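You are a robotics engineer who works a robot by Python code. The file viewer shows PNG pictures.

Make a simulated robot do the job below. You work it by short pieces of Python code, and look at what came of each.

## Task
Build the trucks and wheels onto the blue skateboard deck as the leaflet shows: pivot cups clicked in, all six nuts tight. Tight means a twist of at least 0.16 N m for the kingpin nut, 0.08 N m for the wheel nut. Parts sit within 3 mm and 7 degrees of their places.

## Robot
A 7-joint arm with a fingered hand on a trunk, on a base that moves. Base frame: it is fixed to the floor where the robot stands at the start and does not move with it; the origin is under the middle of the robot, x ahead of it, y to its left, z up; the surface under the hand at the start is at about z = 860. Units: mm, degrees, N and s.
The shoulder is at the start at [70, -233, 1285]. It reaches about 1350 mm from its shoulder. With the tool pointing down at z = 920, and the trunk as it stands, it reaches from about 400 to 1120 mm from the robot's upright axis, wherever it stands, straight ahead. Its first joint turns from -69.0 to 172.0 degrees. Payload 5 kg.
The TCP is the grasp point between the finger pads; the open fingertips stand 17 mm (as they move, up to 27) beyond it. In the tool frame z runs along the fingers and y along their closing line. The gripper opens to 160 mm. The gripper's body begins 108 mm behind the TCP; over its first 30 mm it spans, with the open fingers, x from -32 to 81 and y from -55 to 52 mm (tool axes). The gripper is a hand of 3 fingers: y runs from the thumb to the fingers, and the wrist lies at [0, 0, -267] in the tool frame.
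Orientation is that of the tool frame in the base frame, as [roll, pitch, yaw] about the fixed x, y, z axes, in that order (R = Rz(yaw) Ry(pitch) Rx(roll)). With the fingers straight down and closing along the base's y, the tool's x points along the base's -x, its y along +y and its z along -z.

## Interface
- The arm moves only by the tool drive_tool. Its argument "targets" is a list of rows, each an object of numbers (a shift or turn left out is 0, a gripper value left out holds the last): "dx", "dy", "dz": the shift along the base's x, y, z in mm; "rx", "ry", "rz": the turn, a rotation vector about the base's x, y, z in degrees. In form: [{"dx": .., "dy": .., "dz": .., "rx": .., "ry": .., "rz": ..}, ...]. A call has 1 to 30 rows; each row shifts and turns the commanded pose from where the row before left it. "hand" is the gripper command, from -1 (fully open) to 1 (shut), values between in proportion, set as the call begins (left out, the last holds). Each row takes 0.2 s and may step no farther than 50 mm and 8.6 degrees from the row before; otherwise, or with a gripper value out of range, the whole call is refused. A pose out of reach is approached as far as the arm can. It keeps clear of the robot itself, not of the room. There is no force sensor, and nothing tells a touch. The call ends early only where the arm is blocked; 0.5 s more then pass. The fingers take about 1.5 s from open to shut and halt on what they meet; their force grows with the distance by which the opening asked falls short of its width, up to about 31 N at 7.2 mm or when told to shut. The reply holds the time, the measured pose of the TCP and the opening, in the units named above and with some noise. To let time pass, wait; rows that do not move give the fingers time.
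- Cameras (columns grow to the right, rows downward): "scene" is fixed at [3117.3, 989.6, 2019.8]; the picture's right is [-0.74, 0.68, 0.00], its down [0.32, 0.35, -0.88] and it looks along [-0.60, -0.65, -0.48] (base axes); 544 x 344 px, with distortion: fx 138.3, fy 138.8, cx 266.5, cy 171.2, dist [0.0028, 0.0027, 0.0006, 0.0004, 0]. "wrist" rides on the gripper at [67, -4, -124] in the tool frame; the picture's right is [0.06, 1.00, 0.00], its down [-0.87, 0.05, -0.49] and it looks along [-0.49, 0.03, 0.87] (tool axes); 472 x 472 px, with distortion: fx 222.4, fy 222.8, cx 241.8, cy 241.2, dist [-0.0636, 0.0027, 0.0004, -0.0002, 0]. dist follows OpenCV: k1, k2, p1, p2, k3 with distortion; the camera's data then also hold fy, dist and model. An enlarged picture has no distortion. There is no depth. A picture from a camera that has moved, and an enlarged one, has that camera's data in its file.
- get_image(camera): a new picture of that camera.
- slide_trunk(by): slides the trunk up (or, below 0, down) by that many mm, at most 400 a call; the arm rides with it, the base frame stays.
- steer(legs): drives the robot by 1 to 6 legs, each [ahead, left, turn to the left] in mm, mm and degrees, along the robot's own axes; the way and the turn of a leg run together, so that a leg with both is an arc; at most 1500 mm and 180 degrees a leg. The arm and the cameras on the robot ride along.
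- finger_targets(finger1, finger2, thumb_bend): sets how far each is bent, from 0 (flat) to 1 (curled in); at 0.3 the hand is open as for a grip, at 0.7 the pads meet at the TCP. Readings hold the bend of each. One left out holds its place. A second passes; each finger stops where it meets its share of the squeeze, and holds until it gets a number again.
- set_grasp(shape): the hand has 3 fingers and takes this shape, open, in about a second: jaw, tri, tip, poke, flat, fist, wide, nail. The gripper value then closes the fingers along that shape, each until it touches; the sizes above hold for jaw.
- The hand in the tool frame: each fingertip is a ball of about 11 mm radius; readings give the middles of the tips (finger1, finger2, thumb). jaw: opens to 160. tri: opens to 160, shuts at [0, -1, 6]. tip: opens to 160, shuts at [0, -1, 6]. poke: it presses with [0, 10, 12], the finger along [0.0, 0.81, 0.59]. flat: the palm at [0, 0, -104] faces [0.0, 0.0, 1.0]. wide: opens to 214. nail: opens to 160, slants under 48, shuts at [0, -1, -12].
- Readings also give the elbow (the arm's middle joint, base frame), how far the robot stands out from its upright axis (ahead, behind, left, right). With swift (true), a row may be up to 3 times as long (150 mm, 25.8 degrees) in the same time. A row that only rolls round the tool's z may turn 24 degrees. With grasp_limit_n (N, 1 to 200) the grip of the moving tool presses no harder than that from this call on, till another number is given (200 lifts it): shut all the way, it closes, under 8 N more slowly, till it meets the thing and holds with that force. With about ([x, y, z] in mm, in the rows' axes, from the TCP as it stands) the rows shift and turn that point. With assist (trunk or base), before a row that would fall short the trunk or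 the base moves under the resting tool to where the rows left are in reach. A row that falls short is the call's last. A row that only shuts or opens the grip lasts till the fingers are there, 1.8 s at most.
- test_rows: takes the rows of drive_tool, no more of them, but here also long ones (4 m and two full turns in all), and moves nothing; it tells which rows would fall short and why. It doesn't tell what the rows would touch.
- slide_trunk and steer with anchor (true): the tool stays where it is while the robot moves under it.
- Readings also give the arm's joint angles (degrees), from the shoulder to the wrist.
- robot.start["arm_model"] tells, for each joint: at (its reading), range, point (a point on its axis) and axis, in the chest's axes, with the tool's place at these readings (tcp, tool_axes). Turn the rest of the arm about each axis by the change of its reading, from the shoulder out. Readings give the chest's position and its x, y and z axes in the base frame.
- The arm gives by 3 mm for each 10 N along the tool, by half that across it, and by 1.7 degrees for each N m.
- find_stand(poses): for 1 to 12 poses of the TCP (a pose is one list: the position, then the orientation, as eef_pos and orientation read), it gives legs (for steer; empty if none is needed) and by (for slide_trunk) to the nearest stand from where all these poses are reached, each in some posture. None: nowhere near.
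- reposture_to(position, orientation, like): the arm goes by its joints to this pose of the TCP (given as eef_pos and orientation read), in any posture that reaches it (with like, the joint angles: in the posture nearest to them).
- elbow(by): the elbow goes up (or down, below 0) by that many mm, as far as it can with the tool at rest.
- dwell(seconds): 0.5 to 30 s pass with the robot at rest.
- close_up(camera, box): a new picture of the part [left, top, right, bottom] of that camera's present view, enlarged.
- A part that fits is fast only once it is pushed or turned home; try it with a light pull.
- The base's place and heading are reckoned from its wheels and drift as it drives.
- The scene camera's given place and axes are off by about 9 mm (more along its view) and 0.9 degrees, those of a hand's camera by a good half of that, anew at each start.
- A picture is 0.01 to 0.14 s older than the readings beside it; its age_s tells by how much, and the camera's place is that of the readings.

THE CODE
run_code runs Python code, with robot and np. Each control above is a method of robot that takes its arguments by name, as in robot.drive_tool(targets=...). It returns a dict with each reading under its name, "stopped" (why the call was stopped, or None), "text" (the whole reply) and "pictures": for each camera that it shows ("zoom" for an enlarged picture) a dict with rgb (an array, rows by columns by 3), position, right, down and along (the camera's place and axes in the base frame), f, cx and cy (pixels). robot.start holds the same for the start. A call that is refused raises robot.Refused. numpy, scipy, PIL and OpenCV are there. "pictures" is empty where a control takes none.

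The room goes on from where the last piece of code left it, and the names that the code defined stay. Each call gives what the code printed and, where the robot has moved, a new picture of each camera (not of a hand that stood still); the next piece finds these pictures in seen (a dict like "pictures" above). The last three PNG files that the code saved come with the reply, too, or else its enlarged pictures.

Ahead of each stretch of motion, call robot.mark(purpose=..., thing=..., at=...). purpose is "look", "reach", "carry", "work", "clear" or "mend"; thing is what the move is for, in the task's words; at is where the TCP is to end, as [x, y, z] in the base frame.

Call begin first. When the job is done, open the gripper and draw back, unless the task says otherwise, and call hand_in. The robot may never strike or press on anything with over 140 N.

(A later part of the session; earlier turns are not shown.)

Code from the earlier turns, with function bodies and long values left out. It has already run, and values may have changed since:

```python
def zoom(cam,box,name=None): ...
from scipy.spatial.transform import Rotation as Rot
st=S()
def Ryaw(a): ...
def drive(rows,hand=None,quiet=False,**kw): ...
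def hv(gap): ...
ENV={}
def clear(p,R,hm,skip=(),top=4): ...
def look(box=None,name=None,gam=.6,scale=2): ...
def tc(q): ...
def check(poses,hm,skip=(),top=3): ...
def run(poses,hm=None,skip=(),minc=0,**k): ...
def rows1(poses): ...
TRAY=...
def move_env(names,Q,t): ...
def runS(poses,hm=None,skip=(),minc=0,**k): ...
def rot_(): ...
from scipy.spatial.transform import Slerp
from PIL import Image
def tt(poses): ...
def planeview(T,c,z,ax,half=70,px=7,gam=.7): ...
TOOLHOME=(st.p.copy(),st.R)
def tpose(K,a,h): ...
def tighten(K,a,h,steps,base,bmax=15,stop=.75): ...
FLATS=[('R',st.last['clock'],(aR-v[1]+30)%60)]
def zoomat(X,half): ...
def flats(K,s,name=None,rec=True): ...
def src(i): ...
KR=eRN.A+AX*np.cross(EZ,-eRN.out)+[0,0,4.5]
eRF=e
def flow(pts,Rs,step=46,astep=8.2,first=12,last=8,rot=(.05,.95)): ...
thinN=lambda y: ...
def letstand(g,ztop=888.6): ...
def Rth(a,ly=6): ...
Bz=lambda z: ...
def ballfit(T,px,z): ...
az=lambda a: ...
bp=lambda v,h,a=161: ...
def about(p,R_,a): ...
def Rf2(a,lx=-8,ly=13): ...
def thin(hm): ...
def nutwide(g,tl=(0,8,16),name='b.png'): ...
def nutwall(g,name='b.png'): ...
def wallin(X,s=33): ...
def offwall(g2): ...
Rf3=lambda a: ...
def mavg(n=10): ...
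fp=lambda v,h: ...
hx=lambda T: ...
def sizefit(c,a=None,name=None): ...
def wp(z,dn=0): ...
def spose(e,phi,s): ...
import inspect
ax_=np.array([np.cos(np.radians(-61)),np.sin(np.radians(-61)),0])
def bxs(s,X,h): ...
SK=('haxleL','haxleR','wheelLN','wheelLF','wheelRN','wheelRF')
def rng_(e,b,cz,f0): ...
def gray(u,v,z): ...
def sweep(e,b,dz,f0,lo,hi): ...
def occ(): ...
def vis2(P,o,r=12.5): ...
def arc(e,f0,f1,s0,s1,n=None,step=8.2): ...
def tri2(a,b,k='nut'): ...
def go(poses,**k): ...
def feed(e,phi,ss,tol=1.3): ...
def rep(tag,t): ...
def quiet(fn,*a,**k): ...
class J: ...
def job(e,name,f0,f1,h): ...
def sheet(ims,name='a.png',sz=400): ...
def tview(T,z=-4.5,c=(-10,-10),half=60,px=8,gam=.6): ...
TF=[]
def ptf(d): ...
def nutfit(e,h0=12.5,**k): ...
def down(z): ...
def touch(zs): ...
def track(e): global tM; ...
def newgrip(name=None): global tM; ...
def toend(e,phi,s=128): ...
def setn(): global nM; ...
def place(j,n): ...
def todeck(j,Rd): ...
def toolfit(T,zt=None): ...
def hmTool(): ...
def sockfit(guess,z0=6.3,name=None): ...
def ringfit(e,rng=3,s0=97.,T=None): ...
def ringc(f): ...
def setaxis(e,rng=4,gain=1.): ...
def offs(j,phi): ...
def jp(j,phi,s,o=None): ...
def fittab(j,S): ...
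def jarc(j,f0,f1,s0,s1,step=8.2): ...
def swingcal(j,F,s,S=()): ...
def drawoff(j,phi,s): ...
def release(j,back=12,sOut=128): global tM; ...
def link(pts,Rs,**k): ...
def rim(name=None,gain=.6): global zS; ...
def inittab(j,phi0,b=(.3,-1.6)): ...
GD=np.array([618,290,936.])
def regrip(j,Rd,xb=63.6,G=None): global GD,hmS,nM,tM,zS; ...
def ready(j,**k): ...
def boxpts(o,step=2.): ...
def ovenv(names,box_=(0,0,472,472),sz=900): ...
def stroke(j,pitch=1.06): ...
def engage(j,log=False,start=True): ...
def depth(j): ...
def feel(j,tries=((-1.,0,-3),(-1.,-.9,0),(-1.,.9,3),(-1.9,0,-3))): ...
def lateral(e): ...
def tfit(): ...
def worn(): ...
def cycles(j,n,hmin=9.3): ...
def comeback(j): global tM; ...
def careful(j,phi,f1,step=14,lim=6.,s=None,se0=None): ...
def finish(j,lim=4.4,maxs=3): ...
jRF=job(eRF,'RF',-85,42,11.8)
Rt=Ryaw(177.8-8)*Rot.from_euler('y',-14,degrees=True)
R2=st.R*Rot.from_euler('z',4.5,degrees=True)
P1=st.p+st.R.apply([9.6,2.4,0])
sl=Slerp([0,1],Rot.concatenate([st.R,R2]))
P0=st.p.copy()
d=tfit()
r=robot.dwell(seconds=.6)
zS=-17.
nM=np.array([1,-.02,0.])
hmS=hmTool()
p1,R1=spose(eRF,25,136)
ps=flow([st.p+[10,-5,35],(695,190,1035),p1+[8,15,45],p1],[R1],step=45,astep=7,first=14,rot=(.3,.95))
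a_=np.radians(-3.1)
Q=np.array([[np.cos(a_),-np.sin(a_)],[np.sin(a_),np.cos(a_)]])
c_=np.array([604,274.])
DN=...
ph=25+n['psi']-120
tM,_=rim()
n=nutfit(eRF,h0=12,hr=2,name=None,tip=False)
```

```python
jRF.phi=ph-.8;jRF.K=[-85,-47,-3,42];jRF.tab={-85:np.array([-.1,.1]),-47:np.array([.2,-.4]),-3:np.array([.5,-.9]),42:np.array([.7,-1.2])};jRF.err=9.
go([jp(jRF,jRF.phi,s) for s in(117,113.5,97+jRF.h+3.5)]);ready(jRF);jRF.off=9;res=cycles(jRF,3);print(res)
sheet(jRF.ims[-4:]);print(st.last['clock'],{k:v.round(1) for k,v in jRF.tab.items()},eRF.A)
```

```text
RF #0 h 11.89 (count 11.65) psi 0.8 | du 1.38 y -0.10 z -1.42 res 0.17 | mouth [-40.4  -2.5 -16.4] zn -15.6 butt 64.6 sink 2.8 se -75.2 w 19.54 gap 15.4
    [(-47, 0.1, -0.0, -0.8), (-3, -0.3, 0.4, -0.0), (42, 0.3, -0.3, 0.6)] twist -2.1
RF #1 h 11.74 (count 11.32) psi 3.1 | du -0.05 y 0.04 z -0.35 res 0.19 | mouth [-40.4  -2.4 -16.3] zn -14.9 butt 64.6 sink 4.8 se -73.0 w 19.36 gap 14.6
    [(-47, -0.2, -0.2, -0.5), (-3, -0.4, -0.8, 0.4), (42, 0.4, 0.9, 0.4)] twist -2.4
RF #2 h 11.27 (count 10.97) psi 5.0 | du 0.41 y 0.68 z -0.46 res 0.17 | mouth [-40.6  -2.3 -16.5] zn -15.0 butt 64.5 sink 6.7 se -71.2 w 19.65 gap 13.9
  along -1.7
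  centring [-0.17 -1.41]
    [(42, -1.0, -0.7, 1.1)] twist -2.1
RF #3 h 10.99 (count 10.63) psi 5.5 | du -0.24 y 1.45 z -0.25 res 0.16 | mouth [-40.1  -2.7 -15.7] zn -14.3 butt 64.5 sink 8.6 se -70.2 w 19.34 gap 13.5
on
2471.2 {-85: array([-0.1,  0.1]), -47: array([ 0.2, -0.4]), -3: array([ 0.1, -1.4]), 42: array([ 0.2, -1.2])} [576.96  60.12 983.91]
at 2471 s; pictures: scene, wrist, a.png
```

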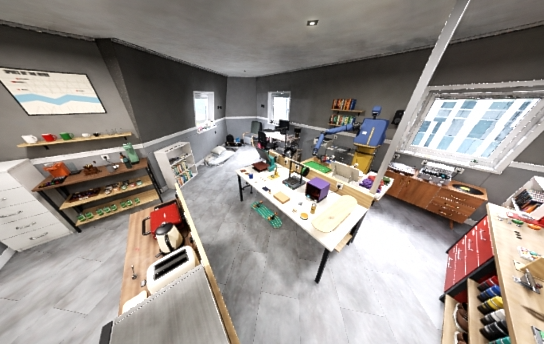

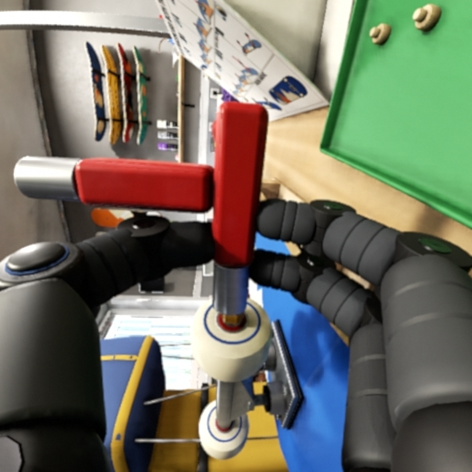

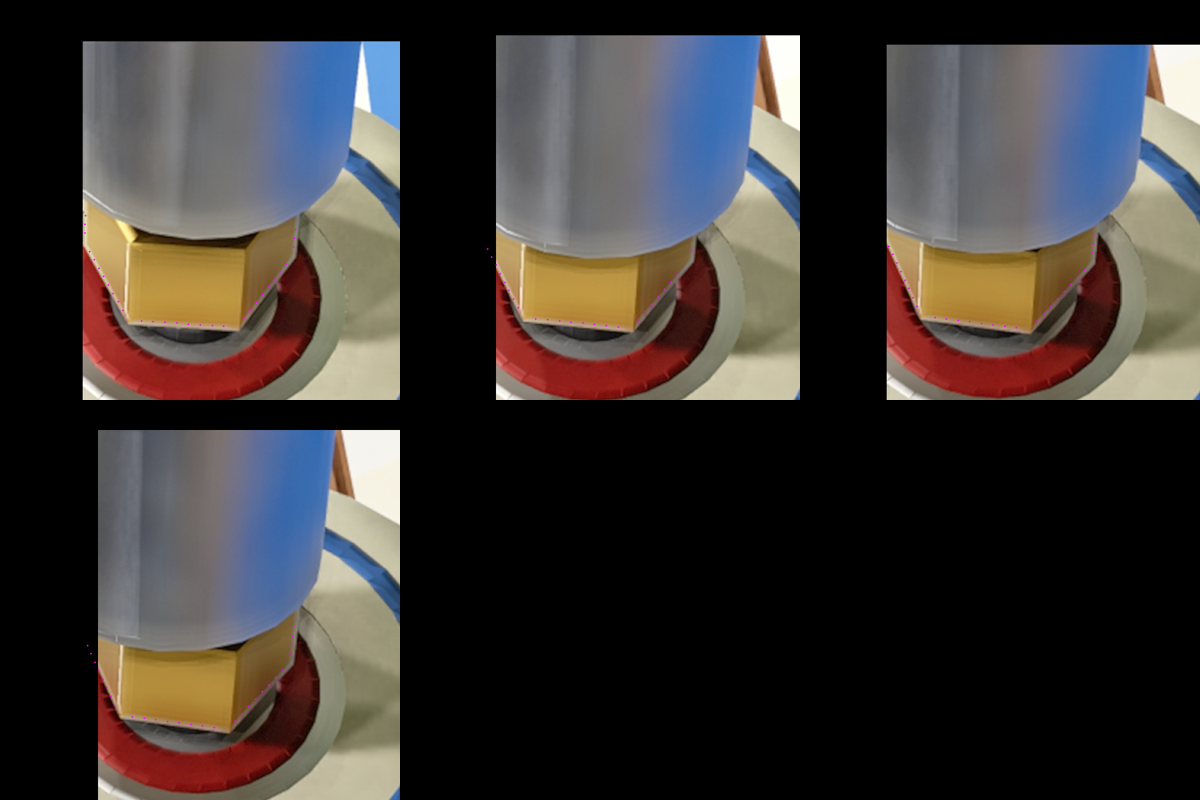

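```python
def regrip(j,Rd,xb=63.3,G=None,dz=0.):
    global zS,tM,hmS,nM,GD
    if G is not None: GD=np.array(G,float)
    e=j.e;L=lateral(e);assert L['res']<.45 and L['u']+L['z']>j.h+.5,'socket not free'
    robot.mark(purpose='mend',thing='T-tool',at=[float(GD[0]),float(GD[1]),926.+dz])
    ps=todeck(j,Rd)+[(np.r_[GD[:2],z+dz],Rd) for z in(946,938,933,930.5)];run(ps,hmS,skip=('haxleR','haxleL','wheel'+j.name,'deck','brackL','tailR0'),minc=8);assert st.last['finger_gap']>12
    drive([{}],hand=hv(34),quiet=True);r=robot.dwell(seconds=.5);st.last=r;look();d=tfit();ptf(d);assert abs(d['butt']-xb)<7 and abs(d['y'])<6
    go([(st.p+st.R.apply([d['butt']-xb,d['y']+1.5,0])+[0,0,.5],st.R)]);down([927+dz,924.5+dz]);ptf(tfit());print(st.m-st.p)
    drive([{}],hand=1,grasp_limit_n=200,quiet=True);r=robot.dwell(seconds=.6);st.last=r;print(r['finger_gap'],r['fingertips']);assert r['finger_gap']>15
    down([928+dz,935+dz,946,962]);zS=-17.;tM=np.array([-41,-.8,zS]);nM=np.array([1,-.02,0.]);newgrip('b.png');setn();hmS=hmTool()
    assert -21<zS<-13 and abs(TF[-1]['zn']-zS)<4.5 and st.last['finger_gap']>14
_ready2=ready
def ready(j,**k):
    p0=j.phi;n=_ready2(j,**k)
    if not getattr(j,'fresh',False) and abs(n['psi'])<8: j.phi=p0+.25*n['psi']*(abs(n['psi'])>3.5)
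    j.fresh=False;return n
RDf=Ryaw(174);jRF.phi=-81;regrip(jRF,RDf,G=[587,258,936],dz=1.5);jRF.phi=-80;comeback(jRF);jRF.phi=-80+jRF.nf['psi']*.8
res=cycles(jRF,5,hmin=9.3);print(res)
sheet(jRF.ims[-6:]);print(st.last['clock'],{k:v.round(1) for k,v in jRF.tab.items()},eRF.A)
```

```text
clear [(16.7, 'tailR1', 'f20', 0), (30.0, 'tailR2', 'f20', 0), (35.4, 'wallN', 'f10', 0)] 25
t 2476.5 cmd [587. 258. 932.] meas-cmd [ 4.45 -2.99  8.49] rot [ 0.22  0.31 -1.71] gap 13.5 q [89, 37, -119, 114, -63, -12, -98] 
   tool butt 63.43 sn 19.98 sf 20.07 se -72.53 y -3.61 w 19.41
   tool butt 63.90 sn 18.18 sf 18.34 se -73.65 y -1.28 w 20.03
[ 4.78 -4.01  8.72]
16.7 [[14.6, 17.5, -12.5], [-14.5, 16.5, -12.3], [0.9, -20.1, -14.4]]
   tool butt 63.70 sn 17.53 sf 18.30 se -74.65 y -1.27 w 19.99 t 2483.60 gap 15.90 mx -41.01 my -0.94 zn -15.33 zl -15.34 zS -15.68 sink 0.26
clear [(18.8, 'wheelRF', 'f20', 9), (28.5, 'tailR0', 'f20', 15), (31.8, 'deck', 'f20', 15)] 16
t 2487.4 cmd [745.16  48.13 990.34] meas-cmd [ 4.04 -2.59  5.64] rot [-0.17  1.55  0.3 ] gap 15.8 q [58, 62, -95, 73, -2, 64, -130] 
back: off [-1.13  0.01] du 0.01 res 0.16
RF #3 h 10.96 (count 10.63) psi 1.1 | du 1.21 y -0.27 z -0.37 res 0.18 | mouth [-41.   -1.4 -15.3] zn -14.8 butt 64.0 sink 1.1 se -74.9 w 26.96 gap 15.8
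    [(-47, -0.0, 0.3, -0.1), (-3, -0.2, 0.2, 0.9), (42, -0.2, 1.6, 1.3)] twist -2.7
RF #4 h 10.69 (count 10.29) psi 3.5 | du 0.49 y -0.09 z 0.51 res 0.16 | mouth [-40.9  -1.6 -15.3] zn -14.0 butt 64.1 sink 3.5 se -73.1 w 20.74 gap 15.5
  in by 1.34 then 3.69 y -0.33 z 0.00
    [(-47, -0.3, -0.2, 0.5), (-3, 0.2, -1.0, 1.8), (42, 0.4, 1.5, 1.4)] twist -2.1
RF #5 h 10.29 (count 9.94) psi 3.1 | du 0.99 y -0.93 z -0.13 res 0.19 | mouth [-41.   -1.6 -15.5] zn -14.4 butt 64.2 sink 5.5 se -71.2 w 20.52 gap 14.8
  along 1.6
  centring [-0.72 -0.3 ]
    [(-47, 0.2, -0.2, 0.6), (-3, -0.1, 0.2, -0.5), (42, -0.1, -0.4, -1.2)] twist -1.9
RF #6 h 9.94 (count 9.59) psi 4.9 | du 0.22 y 0.65 z 0.18 res 0.17 | mouth [-40.6  -1.7 -15. ] zn -13.0 butt 64.1 sink 7.4 se -70.2 w 20.36 gap 14.0
  blocked: in by -0.32 y 0.96 z -1.14 res 0.17
blocked
2529.4 {-85: array([-0.1,  0.1]), -47: array([ 0. , -0.4]), -3: array([ 0. , -1.9]), 42: array([0.4, 0.3])} [575.6   60.35 985.59]
at 2529 s; pictures: scene, wrist, b.png, a.png
```

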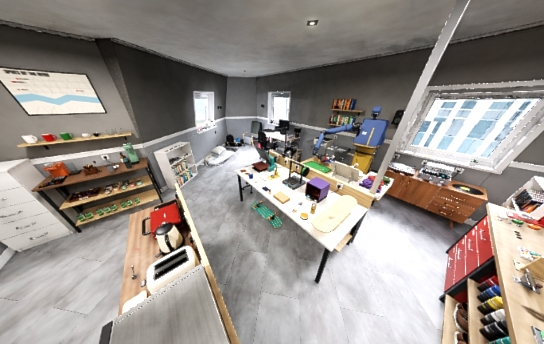

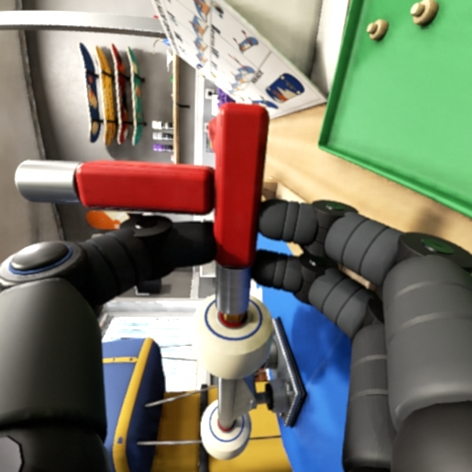

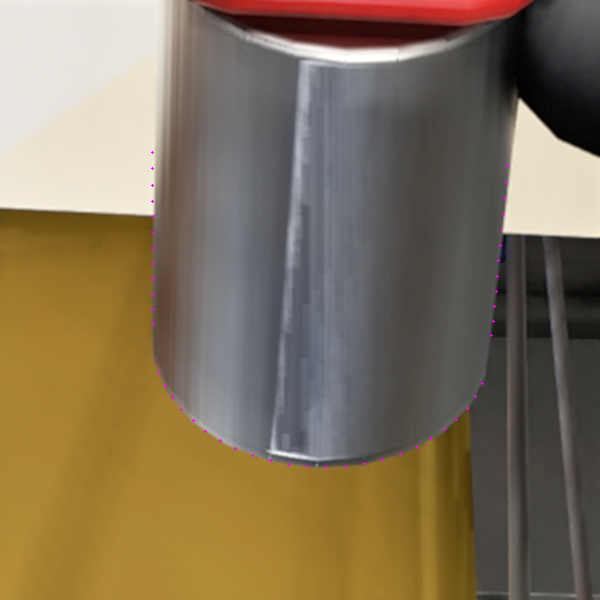

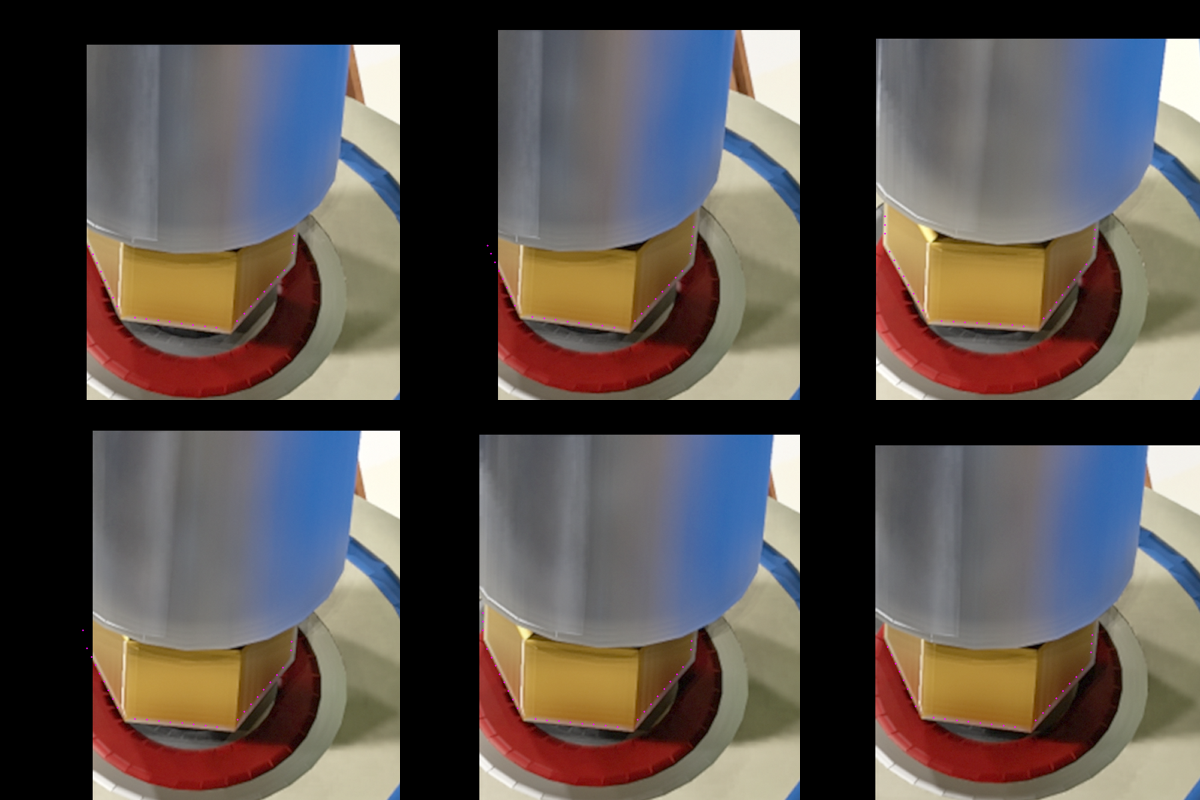

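```python
eRF.A=eRF.A+st.R.apply([0,.8,-.9]);jRF.phi=-85;go([jp(jRF,jRF.phi,97+jRF.h+3.5)]);jRF.off=9
res=cycles(jRF,1,hmin=9.3);print(res)
if res in('on','near'): jRF.h-=.12;res=finish(jRF,lim=4.4,maxs=2);print(res)
sheet(jRF.ims[-3:]);print(st.last['clock'],eRF.A)
```

```text
[(42, -0.5, -0.3, 0.6)] twist -2.0
RF #7 h 9.54 (count 9.24) psi 5.6 | du 1.89 y 1.04 z 0.38 res 0.16 | mouth [-40.5  -1.8 -14.3] zn -10.6 butt 64.1 sink 8.3 se -69.3 w 20.40 gap 14.0
on
  centring [ 0.27 -0.87]
  centring [-0.73 -0.21]
phi  -53 twist  -0.2 lag -0.92 | ring y -0.46 z  0.07 s 100.5 res 0.17 | se -69.2 sn 22.5 sf 22.4 gap 14.0 off [0. 0.]
phi  -41 twist  -0.3 lag -1.00 | ring y -0.42 z  0.07 s 99.8 res 0.15 | se -69.0 sn 22.1 sf 22.8 gap 14.1 off [0. 0.]
phi  -28 twist  -0.2 lag -0.81 | ring y -0.64 z  0.52 s 99.3 res 0.17 | se -69.0 sn 22.2 sf 22.7 gap 14.0 off [0. 0.]
phi  -15 twist  -0.5 lag -0.84 | ring y -0.80 z  0.32 s 99.2 res 0.17 | se -68.6 sn 22.3 sf 22.9 gap 13.6 off [-0.3  0. ]
phi   -2 twist  -0.2 lag -0.73 | ring y  0.07 z  0.10 s 99.5 res 0.15 | se -68.7 sn 22.2 sf 22.2 gap 13.5 off [-0.7  0. ]
phi   11 twist  -0.6 lag -0.96 | ring y -0.66 z  2.91 s 99.0 res 0.25 | se -68.3 sn 22.2 sf 22.6 gap 13.4 off [-0.7  0. ]
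phi   24 twist  -0.2 lag -0.90 | ring y  0.15 z  0.23 s 98.8 res 0.16 | se -68.4 sn 22.0 sf 22.2 gap 13.4 off [-1.1  0.8]
phi   37 twist   0.2 lag -0.68 | ring y -0.00 z  0.88 s 97.3 res 0.18 | se -68.6 sn 22.0 sf 21.9 gap 13.4 off [-1.1  0.8]
phi   42 twist   0.5 lag -0.60 | ring y -0.28 z  2.81 s 97.6 res 0.35 | se -68.9 sn 21.9 sf 21.7 gap 13.4 off [-1.1  1.2]
RF #8 h 9.14 (count 8.77) psi 4.3 | du -2.31 y -0.10 z -0.67 res 0.18 | mouth [-40.1  -2.1 -13. ] zn -13.1 butt 64.1 sink 9.2 se -68.6 w 19.75 gap 13.6
  along -3.3
phi  -68 twist   0.8 lag -0.56 | ring y  0.02 z -0.25 s 103.1 res 0.16 | se -69.2 sn 22.4 sf 22.4 gap 13.1 off [0. 0.]
phi  -55 twist   4.7 lag -0.08 | ring y  1.07 z  0.49 s 102.2 res 0.15 | se -72.4 sn 22.2 sf 20.2 gap 13.1 off [0. 0.]
seated
2563.3 [578.04  58.66 984.77]
at 2563 s; pictures: scene, wrist, a.png
```

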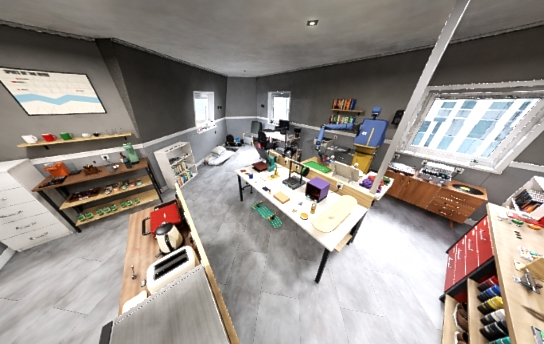

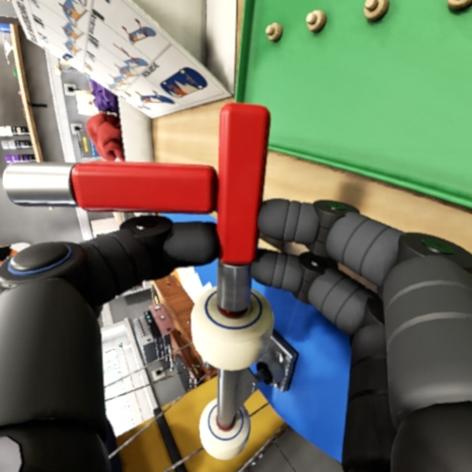

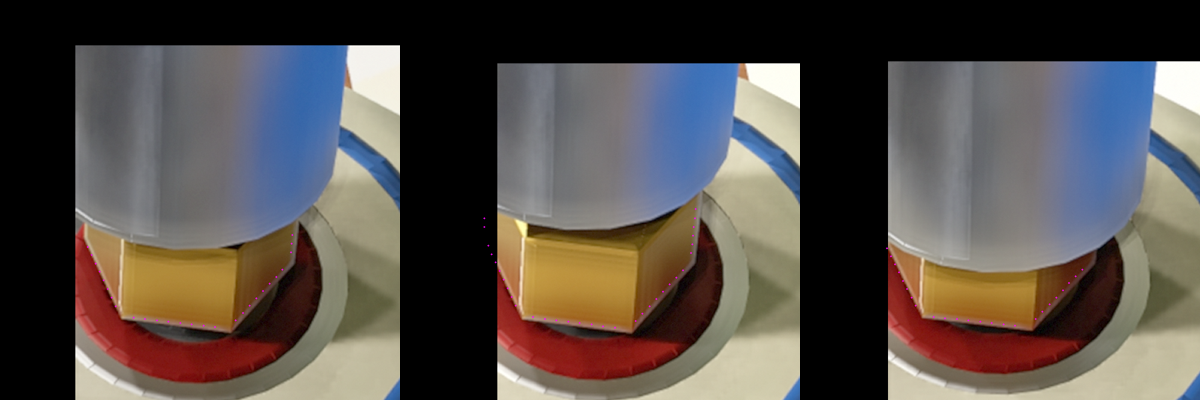

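```python
j=jRF;phi,s,o,tw=j.cur;print(careful(j,phi,phi+3.5,step=3.5,lim=9));phi,s,o,tw=j.cur
go([jp(j,phi-9*k,s,o) for k in(.35,.7,1)]);phi-=9
def state(tag):
    L=lateral(j.e);d=tfit();lag=(st.mR*st.R.inv()).as_rotvec(degrees=True)@j.e.out;print(tag,'twist %.1f lag %.2f y %.2f z %.2f seen %.2f res %.2f'%((j.se0-d['se'])/.8,lag,L['y'],L['z'],L['u']+97,L['res']));return L
L=state('unloaded');robot.mark(purpose='clear',thing='T-tool',at=[float(x) for x in spose(eRF,phi,128)[0]]);free=False;u0=L['u']+97;s0=s
for k in range(5):
    o=o+.7*np.clip([L['y'],L['z']],-1.2,1.2)*(k<2);s+=2.3;phi-=1.*(k==0);go([jp(j,phi,s,o)]);L=state('s %.1f'%s);lagm=(s-s0)-(L['u']+97-u0)
    if L['u']+L['z']>j.h+1.2: free=True;break
    if lagm>2.6: print('it sticks');break
j.phi=phi;j.cur=(phi,s,o,0)
if free:
    go([jp(j,phi,s_,o) for s_ in(s+5,120,128)]);tM,_=rim();ptf(TF[-1]);n=nutfit(eRF,h0=9,hr=1.5,name='a.png',rng=4);j.final=(phi+n['psi'])%60;print('flats at',round(j.final,1))
```

```text
phi  -51 twist   7.3 lag -0.17 | ring y  1.71 z  0.52 s 102.1 res 0.16 | se -74.4 sn 21.7 sf 18.9 gap 14.3 off [0. 0.]
False
unloaded twist 2.9 lag -0.65 y 0.21 z 0.50 seen 102.11 res 0.16
s 103.8 twist 2.6 lag -0.96 y 0.23 z 0.60 seen 102.12 res 0.17
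s 106.1 twist 2.5 lag -1.08 y 0.21 z 0.52 seen 102.27 res 0.17
it sticks
at 2566 s; pictures: scene, wrist, 8562_zoom.png, 8566_zoom.png, 8567_zoom.png
```

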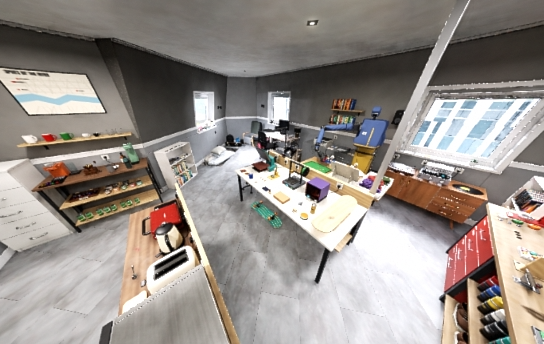

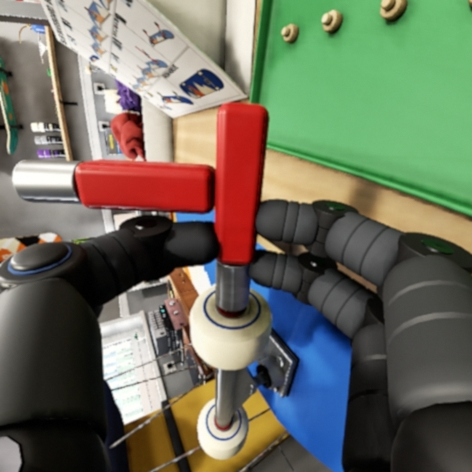

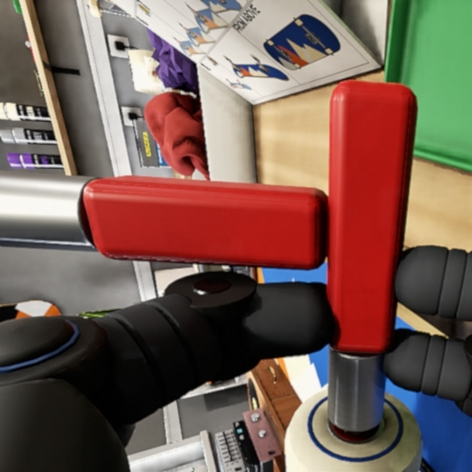

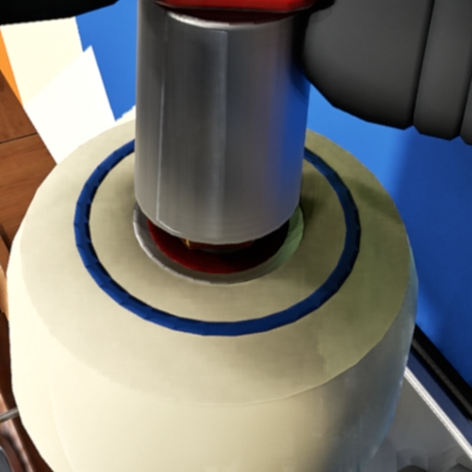

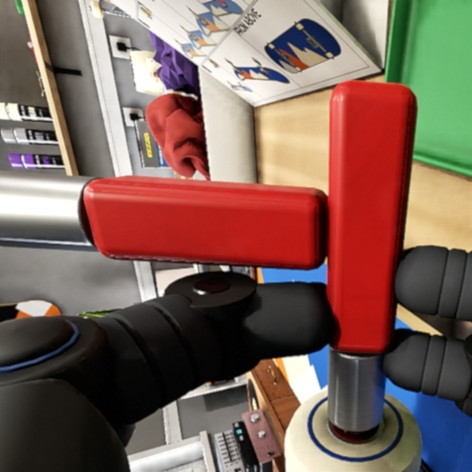

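```python
s=104.6
for k in range(3):
    phi-=2.5;go([jp(j,phi,s,o)]);L=state('phi %.1f'%phi);tw=(j.se0-tfit()['se'])/.8
    if tw<.8 or L['u']+97>103.2: break
free=False;u0=L['u']+97;s0=s
for k in range(5):
    s+=2.3;go([jp(j,phi,s,o)]);L=state('s %.1f'%s);lagm=(s-s0)-(L['u']+97-u0)
    if L['u']+L['z']>j.h+1.2: free=True;break
    if lagm>2.6: print('it sticks');break
j.phi=phi;j.cur=(phi,s,o,0)
if free:
    go([jp(j,phi,s_,o) for s_ in(s+5,s+12,130)]);tM,_=rim();ptf(TF[-1]);setaxis(eRF,rng=6,gain=.3);n=nutfit(eRF,h0=9,hr=1.5,name='a.png',rng=4);j.final=(phi+n['psi'])%60;print('flats at',round(j.final,1))
else: Image.fromarray(zoomat(eRF.A+eRF.out*103,40)['rgb']).resize((800,800)).save('a.png')
```

```text
phi -63.9 twist 1.3 lag -1.16 y -0.26 z 0.26 seen 102.52 res 0.16
phi -66.4 twist 1.0 lag -1.07 y -0.47 z 0.30 seen 102.61 res 0.16
phi -68.9 twist 0.8 lag -1.01 y -0.32 z 0.08 seen 101.91 res 0.17
s 106.9 twist 1.0 lag -0.81 y -0.53 z -0.33 seen 106.02 res 0.18
s 109.2 twist 1.0 lag -0.95 y -0.51 z 0.09 seen 106.44 res 0.17
s 111.5 twist 1.0 lag -0.96 y -0.69 z -0.51 seen 109.66 res 0.16
   tool butt 64.41 sn 22.58 sf 22.62 se -69.39 y -2.93 w 18.16 t 2570.70 gap 13.90 mx -40.17 my -2.37 zn -12.14 zl -11.79 zS -12.28 sink 8.76
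axis [ 0.98 -0.16  0.06] -> [ 0.98 -0.16  0.06] ring moved [ 2.  -0.  -0.8] res 0.17
ring res 0.16 | nut face 9.49 over ring, dy 0.52, psi 1.4, score 0.117 tip 14.35 | gap 22.20 off y,z [ 0.21 -0.07]
flats at 52.5
at 2571 s; pictures: scene, wrist, a.png
```

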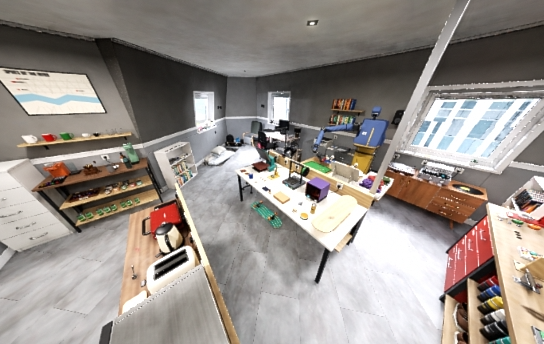

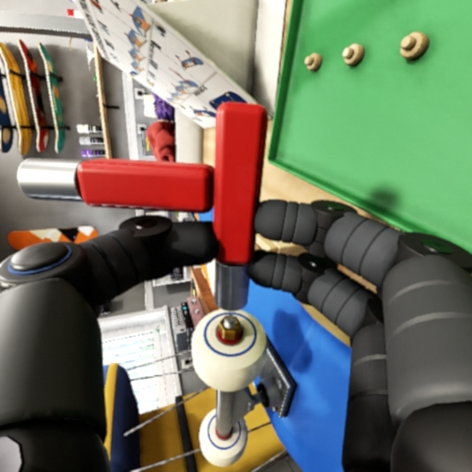

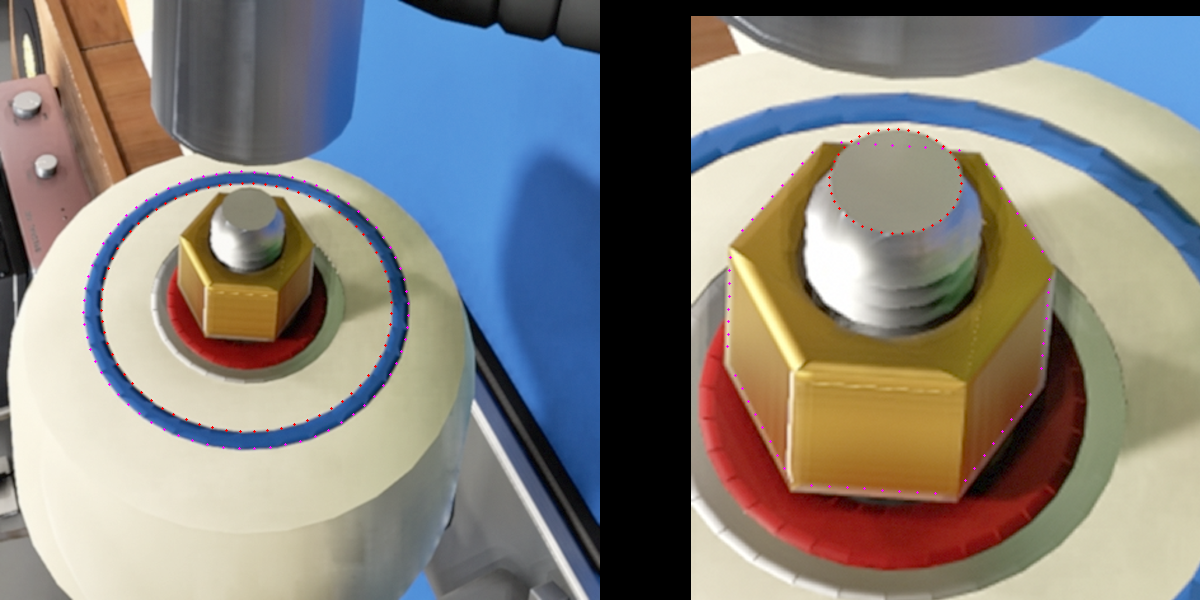

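```python
hmS=hmTool();GH=np.array([869.9,-96.85,0])+[-1,3,0];RH=Ryaw(-57.6)
robot.mark(purpose='carry',thing='T-tool',at=[869,-94,860.])
ps=flow([st.p+eRF.out*25+[0,0,22],(815,0,1040),(850,-60,1020),np.r_[GH[:2],950],np.r_[GH[:2],905]],[Ryaw(165),Ryaw(90),Ryaw(15),RH],step=30,astep=11,first=10,rot=(.06,.8))
print(len(ps),check(ps,hmS,('haxleR',),4),tt(ps[:30]))
if len(ps)<=30: runS(ps,hmS,skip=('haxleR',),minc=8)
else:
    assert check(ps,hmS,('haxleR',))[0][0]>8 and tt(ps[::2]+[ps[-1]]).startswith('every');r=drive(rows1(ps),quiet=True,swift=True);look()
print(st.p,st.m-st.p,rot_(),st.last['finger_gap'],st.last['joint angles'])
T=tc(zoom('wrist',[0,0,472,472]));im=planeview(T,np.array([855,-90,862.]),862,ax_,half=130,px=3.6);im.save('a.png')
```

```text
31 [(33.4, 'wheelRF', 'tool', 0), (36.7, 'tailR0', 'f20', 0), (37.4, 'peg1s', 'tool', 30), (38.3, 'floor', 'tool', 30)] every row is in reach
fingertips at the last pose, as now bent (base frame): [[882.0, -77.0, 936.0], [897.0, -103.0, 935.0], [859.0, -108.0, 936.0]]
[868.9  -93.85 905.  ] [ 6.69 -4.54  5.29] [ 0.05 -1.22 -1.24] 13.8 [78.5, 43.5, -100.8, 58.9, -68.3, 1.6, 75.4]
at 2578 s; pictures: scene, wrist, a.png
```

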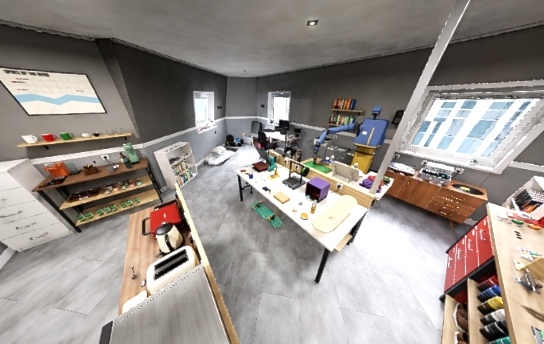

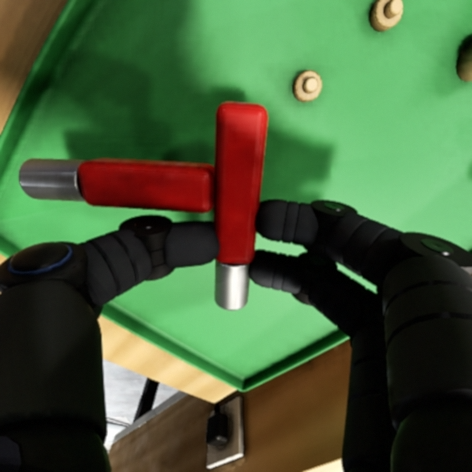

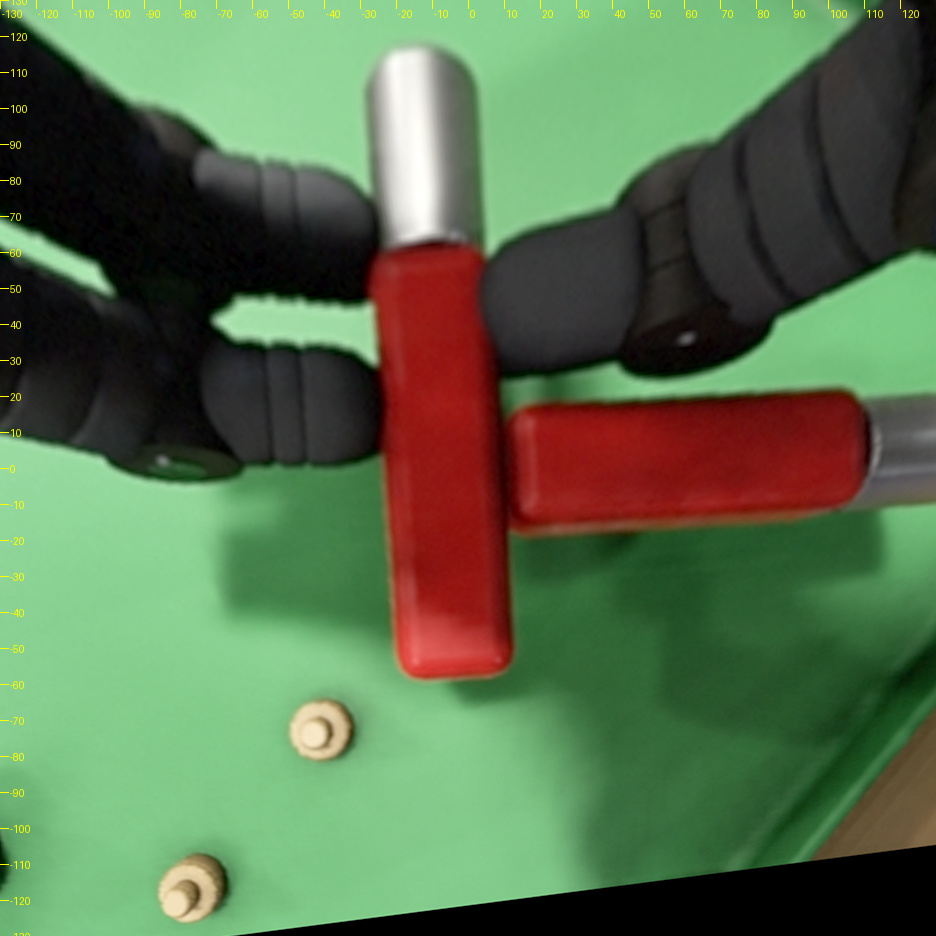

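```python
P1=st.p+st.R.apply([4,0,0]);go([(np.r_[(st.p+(P1-st.p)*k)[:2],z],st.R) for k,z in((.4,895),(.8,882),(1,873),(1,868),(1,865))]);print(st.m-st.p,st.last['fingertips']);ptf(tfit())
robot.mark(purpose='clear',thing='T-tool',at=[float(st.p[0]),float(st.p[1]),930.])
drive([{}],hand=hv(42),quiet=True);r=robot.dwell(seconds=.5);st.last=r
down([869,880,900,930]);print(st.m-st.p,st.last['fingertips'])
print(TRAY)
for k in['KR','KL','kR','kL']: print(k,k in globals() and globals()[k])
```

```text
[ 5.9  -3.99  7.01] [[15.2, 17.7, -13.9], [-14.7, 15.7, -12.6], [-0.3, -20.2, -13.9]]
   tool butt 64.16 sn 21.42 sf 21.86 se -68.68 y -2.41 w 18.75
[ 5.21 -4.4   5.91] [[15.0, 30.4, -11.6], [-15.2, 31.1, -11.0], [0.2, -33.3, -12.9]]
['floor', 'wallL', 'wallR', 'wallN', 'wallF', 'peg1', 'peg2', 'peg3', 'peg4', 'peg4s', 'post1', 'post2', 'wheelA', 'wheelB', 'wheelC', 'wheelD', 'coneB', 'knutA', 'wnutA', 'wnutB', 'wnutC', 'wnutD', 'toolstem', 'toolbar']
KR [590.7   90.8  993.67]
KL [603.81 460.27 997.41]
kR False
kL False
at 2582 s; pictures: scene, wrist, 8623_zoom.png
```

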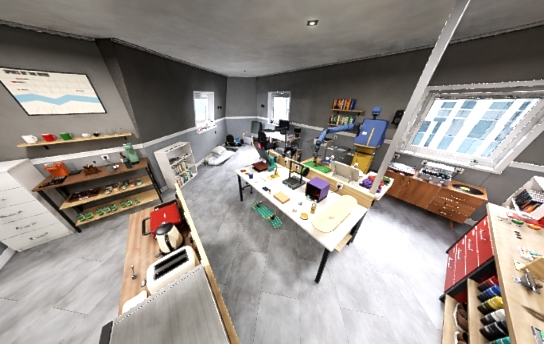

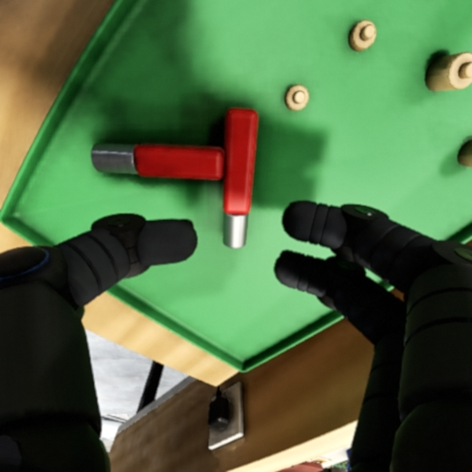

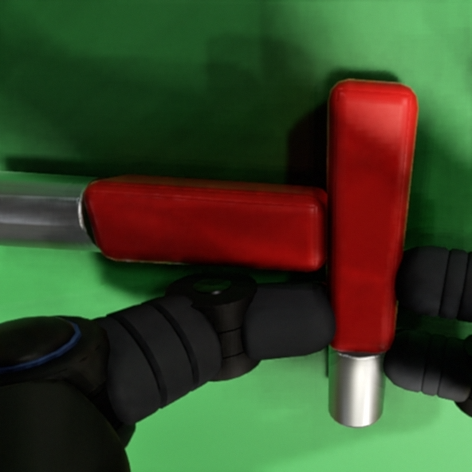

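```python
hmE=thinN(33);KRn=eRF.A+[3,33,0];KRn[2]=KR[2]-1
Rv=Ryaw(-35);pv=np.r_[(KRn-Rv.apply([55,0,0]))[:2],1052]
robot.mark(purpose='look',thing='right truck',at=[float(x) for x in pv])
run(flow([st.p+[-20,10,60],(740,10,1050),pv],[Rv],step=48),hmE,minc=15)
T=tc(zoom('wrist',[110,30,370,290]));planeview(T,np.r_[KRn[:2],990],990,[1,0,0],half=50,px=9).save('a.png')
T=tc(zoom('wrist',[0,0,472,472]));planeview(T,np.r_[KRn[:2],990],987,[1,0,0],half=130,px=3.6).save('b.png');print(KRn,FLATS)
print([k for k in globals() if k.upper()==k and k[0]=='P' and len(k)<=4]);print(ENV['bossR'],ENV['bossL'],ENV['kingR'],ENV['kingL'])
```

```text
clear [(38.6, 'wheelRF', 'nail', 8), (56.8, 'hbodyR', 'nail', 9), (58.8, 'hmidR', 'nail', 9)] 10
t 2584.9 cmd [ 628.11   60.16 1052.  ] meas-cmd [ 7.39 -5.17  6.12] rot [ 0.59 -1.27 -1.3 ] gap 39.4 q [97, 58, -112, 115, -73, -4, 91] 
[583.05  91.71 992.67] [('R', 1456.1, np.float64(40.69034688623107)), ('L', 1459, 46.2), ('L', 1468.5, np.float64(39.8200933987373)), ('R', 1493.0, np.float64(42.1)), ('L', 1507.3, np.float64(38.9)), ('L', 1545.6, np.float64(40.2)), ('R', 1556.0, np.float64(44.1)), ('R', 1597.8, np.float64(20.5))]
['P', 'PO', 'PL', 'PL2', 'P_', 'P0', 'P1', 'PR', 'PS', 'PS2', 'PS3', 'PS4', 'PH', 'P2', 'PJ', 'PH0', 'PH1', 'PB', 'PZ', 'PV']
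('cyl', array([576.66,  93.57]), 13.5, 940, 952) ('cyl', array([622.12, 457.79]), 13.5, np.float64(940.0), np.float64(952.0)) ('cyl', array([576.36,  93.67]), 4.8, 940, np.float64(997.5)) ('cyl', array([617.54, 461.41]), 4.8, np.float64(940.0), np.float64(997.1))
at 2585 s; pictures: scene, wrist, a.png, b.png
```

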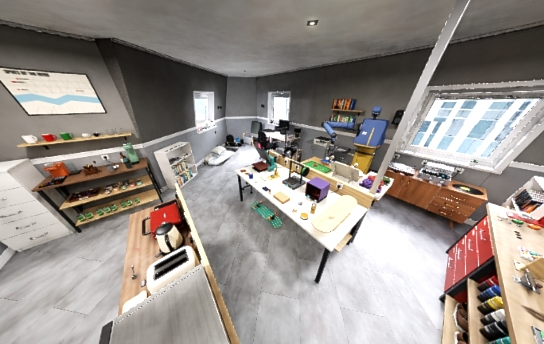

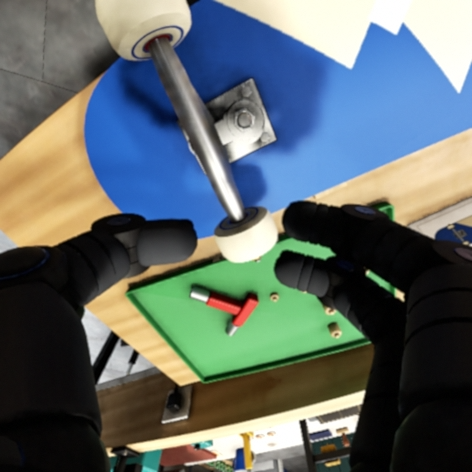

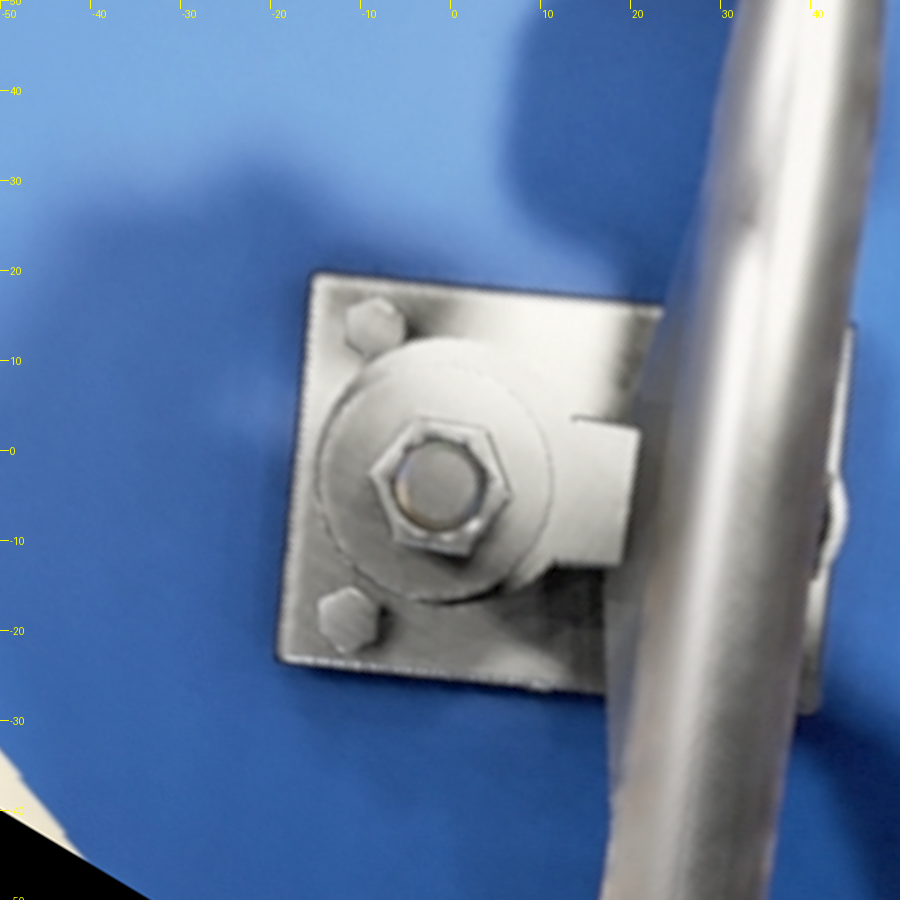

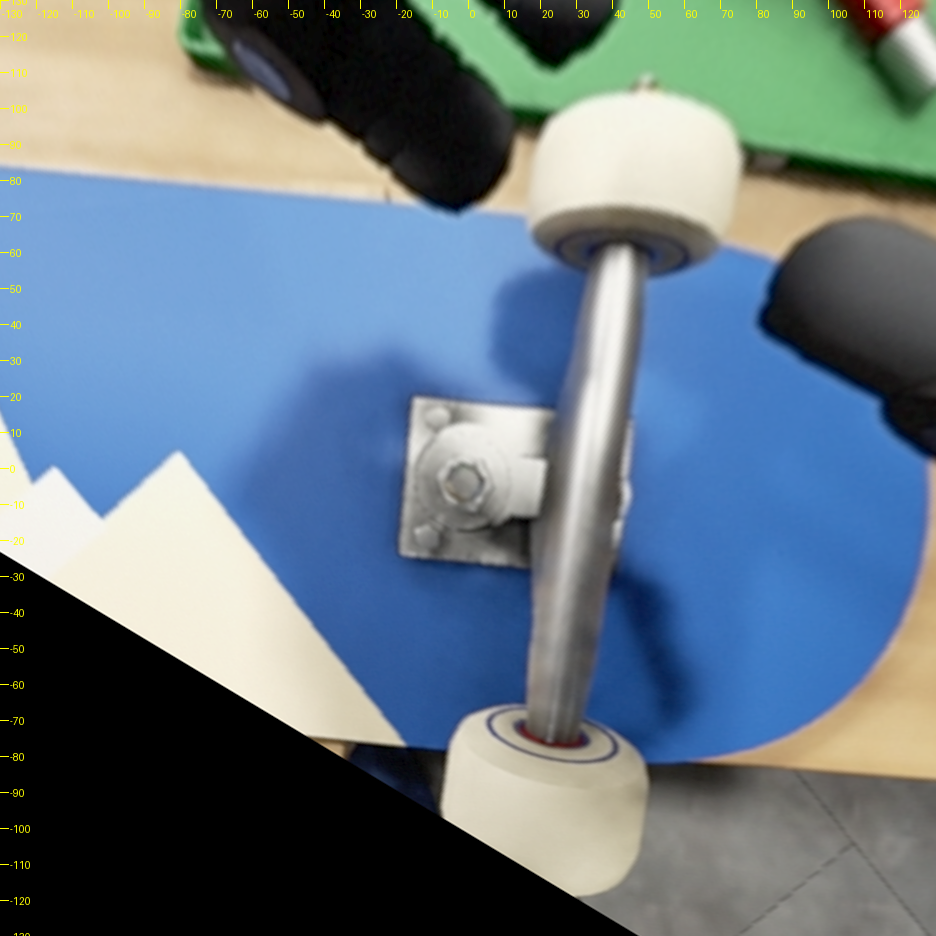

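```python
KRn=np.array([579,92.8,992.3]);flats(KRn,'R','a.png')
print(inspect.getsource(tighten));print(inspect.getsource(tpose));print(TOOLHOME)
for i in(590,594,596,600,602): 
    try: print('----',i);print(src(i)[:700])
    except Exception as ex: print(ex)
```

```text
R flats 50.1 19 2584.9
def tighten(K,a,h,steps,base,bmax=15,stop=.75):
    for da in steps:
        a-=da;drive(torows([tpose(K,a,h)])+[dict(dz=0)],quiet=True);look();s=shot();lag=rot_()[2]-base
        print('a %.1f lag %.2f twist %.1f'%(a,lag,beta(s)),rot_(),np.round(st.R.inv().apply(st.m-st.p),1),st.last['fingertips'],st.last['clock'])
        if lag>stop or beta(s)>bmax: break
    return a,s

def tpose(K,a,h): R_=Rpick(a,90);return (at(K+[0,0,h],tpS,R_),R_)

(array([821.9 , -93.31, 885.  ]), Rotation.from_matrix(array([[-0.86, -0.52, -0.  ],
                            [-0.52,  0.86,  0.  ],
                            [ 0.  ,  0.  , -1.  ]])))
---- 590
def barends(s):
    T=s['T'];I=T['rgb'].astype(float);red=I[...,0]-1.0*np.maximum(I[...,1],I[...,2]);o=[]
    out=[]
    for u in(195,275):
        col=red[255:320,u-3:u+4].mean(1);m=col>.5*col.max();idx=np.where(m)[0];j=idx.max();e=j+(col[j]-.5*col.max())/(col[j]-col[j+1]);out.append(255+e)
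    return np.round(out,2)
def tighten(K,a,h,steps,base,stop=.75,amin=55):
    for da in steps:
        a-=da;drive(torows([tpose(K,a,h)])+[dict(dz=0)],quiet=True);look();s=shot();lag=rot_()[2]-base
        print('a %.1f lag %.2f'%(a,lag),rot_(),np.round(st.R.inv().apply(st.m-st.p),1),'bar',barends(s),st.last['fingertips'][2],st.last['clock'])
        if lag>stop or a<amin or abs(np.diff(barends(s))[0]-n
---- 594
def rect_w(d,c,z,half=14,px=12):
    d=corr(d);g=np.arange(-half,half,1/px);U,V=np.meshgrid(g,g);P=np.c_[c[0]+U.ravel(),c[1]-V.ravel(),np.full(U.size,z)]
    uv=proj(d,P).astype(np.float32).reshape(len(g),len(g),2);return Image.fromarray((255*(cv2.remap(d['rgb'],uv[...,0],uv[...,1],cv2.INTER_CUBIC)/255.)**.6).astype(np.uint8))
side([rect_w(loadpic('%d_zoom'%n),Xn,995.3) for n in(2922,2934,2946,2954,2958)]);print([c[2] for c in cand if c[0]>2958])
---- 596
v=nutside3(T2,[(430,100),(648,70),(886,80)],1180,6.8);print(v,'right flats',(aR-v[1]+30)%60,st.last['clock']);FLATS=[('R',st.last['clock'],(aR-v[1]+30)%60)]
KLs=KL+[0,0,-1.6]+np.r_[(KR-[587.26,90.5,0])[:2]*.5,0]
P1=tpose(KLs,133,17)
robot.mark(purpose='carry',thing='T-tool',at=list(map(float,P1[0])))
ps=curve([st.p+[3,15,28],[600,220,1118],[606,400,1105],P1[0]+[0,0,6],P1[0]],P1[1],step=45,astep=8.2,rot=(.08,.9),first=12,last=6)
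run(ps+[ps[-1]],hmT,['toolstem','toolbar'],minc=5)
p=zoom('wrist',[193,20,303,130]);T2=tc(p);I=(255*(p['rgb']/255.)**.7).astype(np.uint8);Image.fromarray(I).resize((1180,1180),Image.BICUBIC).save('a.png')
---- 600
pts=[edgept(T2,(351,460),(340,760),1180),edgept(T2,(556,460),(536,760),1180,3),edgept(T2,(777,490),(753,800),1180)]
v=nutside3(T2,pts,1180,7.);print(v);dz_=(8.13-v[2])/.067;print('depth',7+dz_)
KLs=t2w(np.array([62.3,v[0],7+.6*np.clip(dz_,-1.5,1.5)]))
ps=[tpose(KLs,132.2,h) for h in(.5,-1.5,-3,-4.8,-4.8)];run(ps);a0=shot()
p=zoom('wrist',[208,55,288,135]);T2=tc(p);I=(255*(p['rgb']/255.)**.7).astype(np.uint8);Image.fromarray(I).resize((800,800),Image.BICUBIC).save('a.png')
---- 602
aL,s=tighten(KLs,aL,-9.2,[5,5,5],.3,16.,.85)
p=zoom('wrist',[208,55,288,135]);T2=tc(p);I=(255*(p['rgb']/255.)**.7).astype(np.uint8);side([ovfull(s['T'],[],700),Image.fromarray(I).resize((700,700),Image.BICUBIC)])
at 2585 s; pictures: a.png
```

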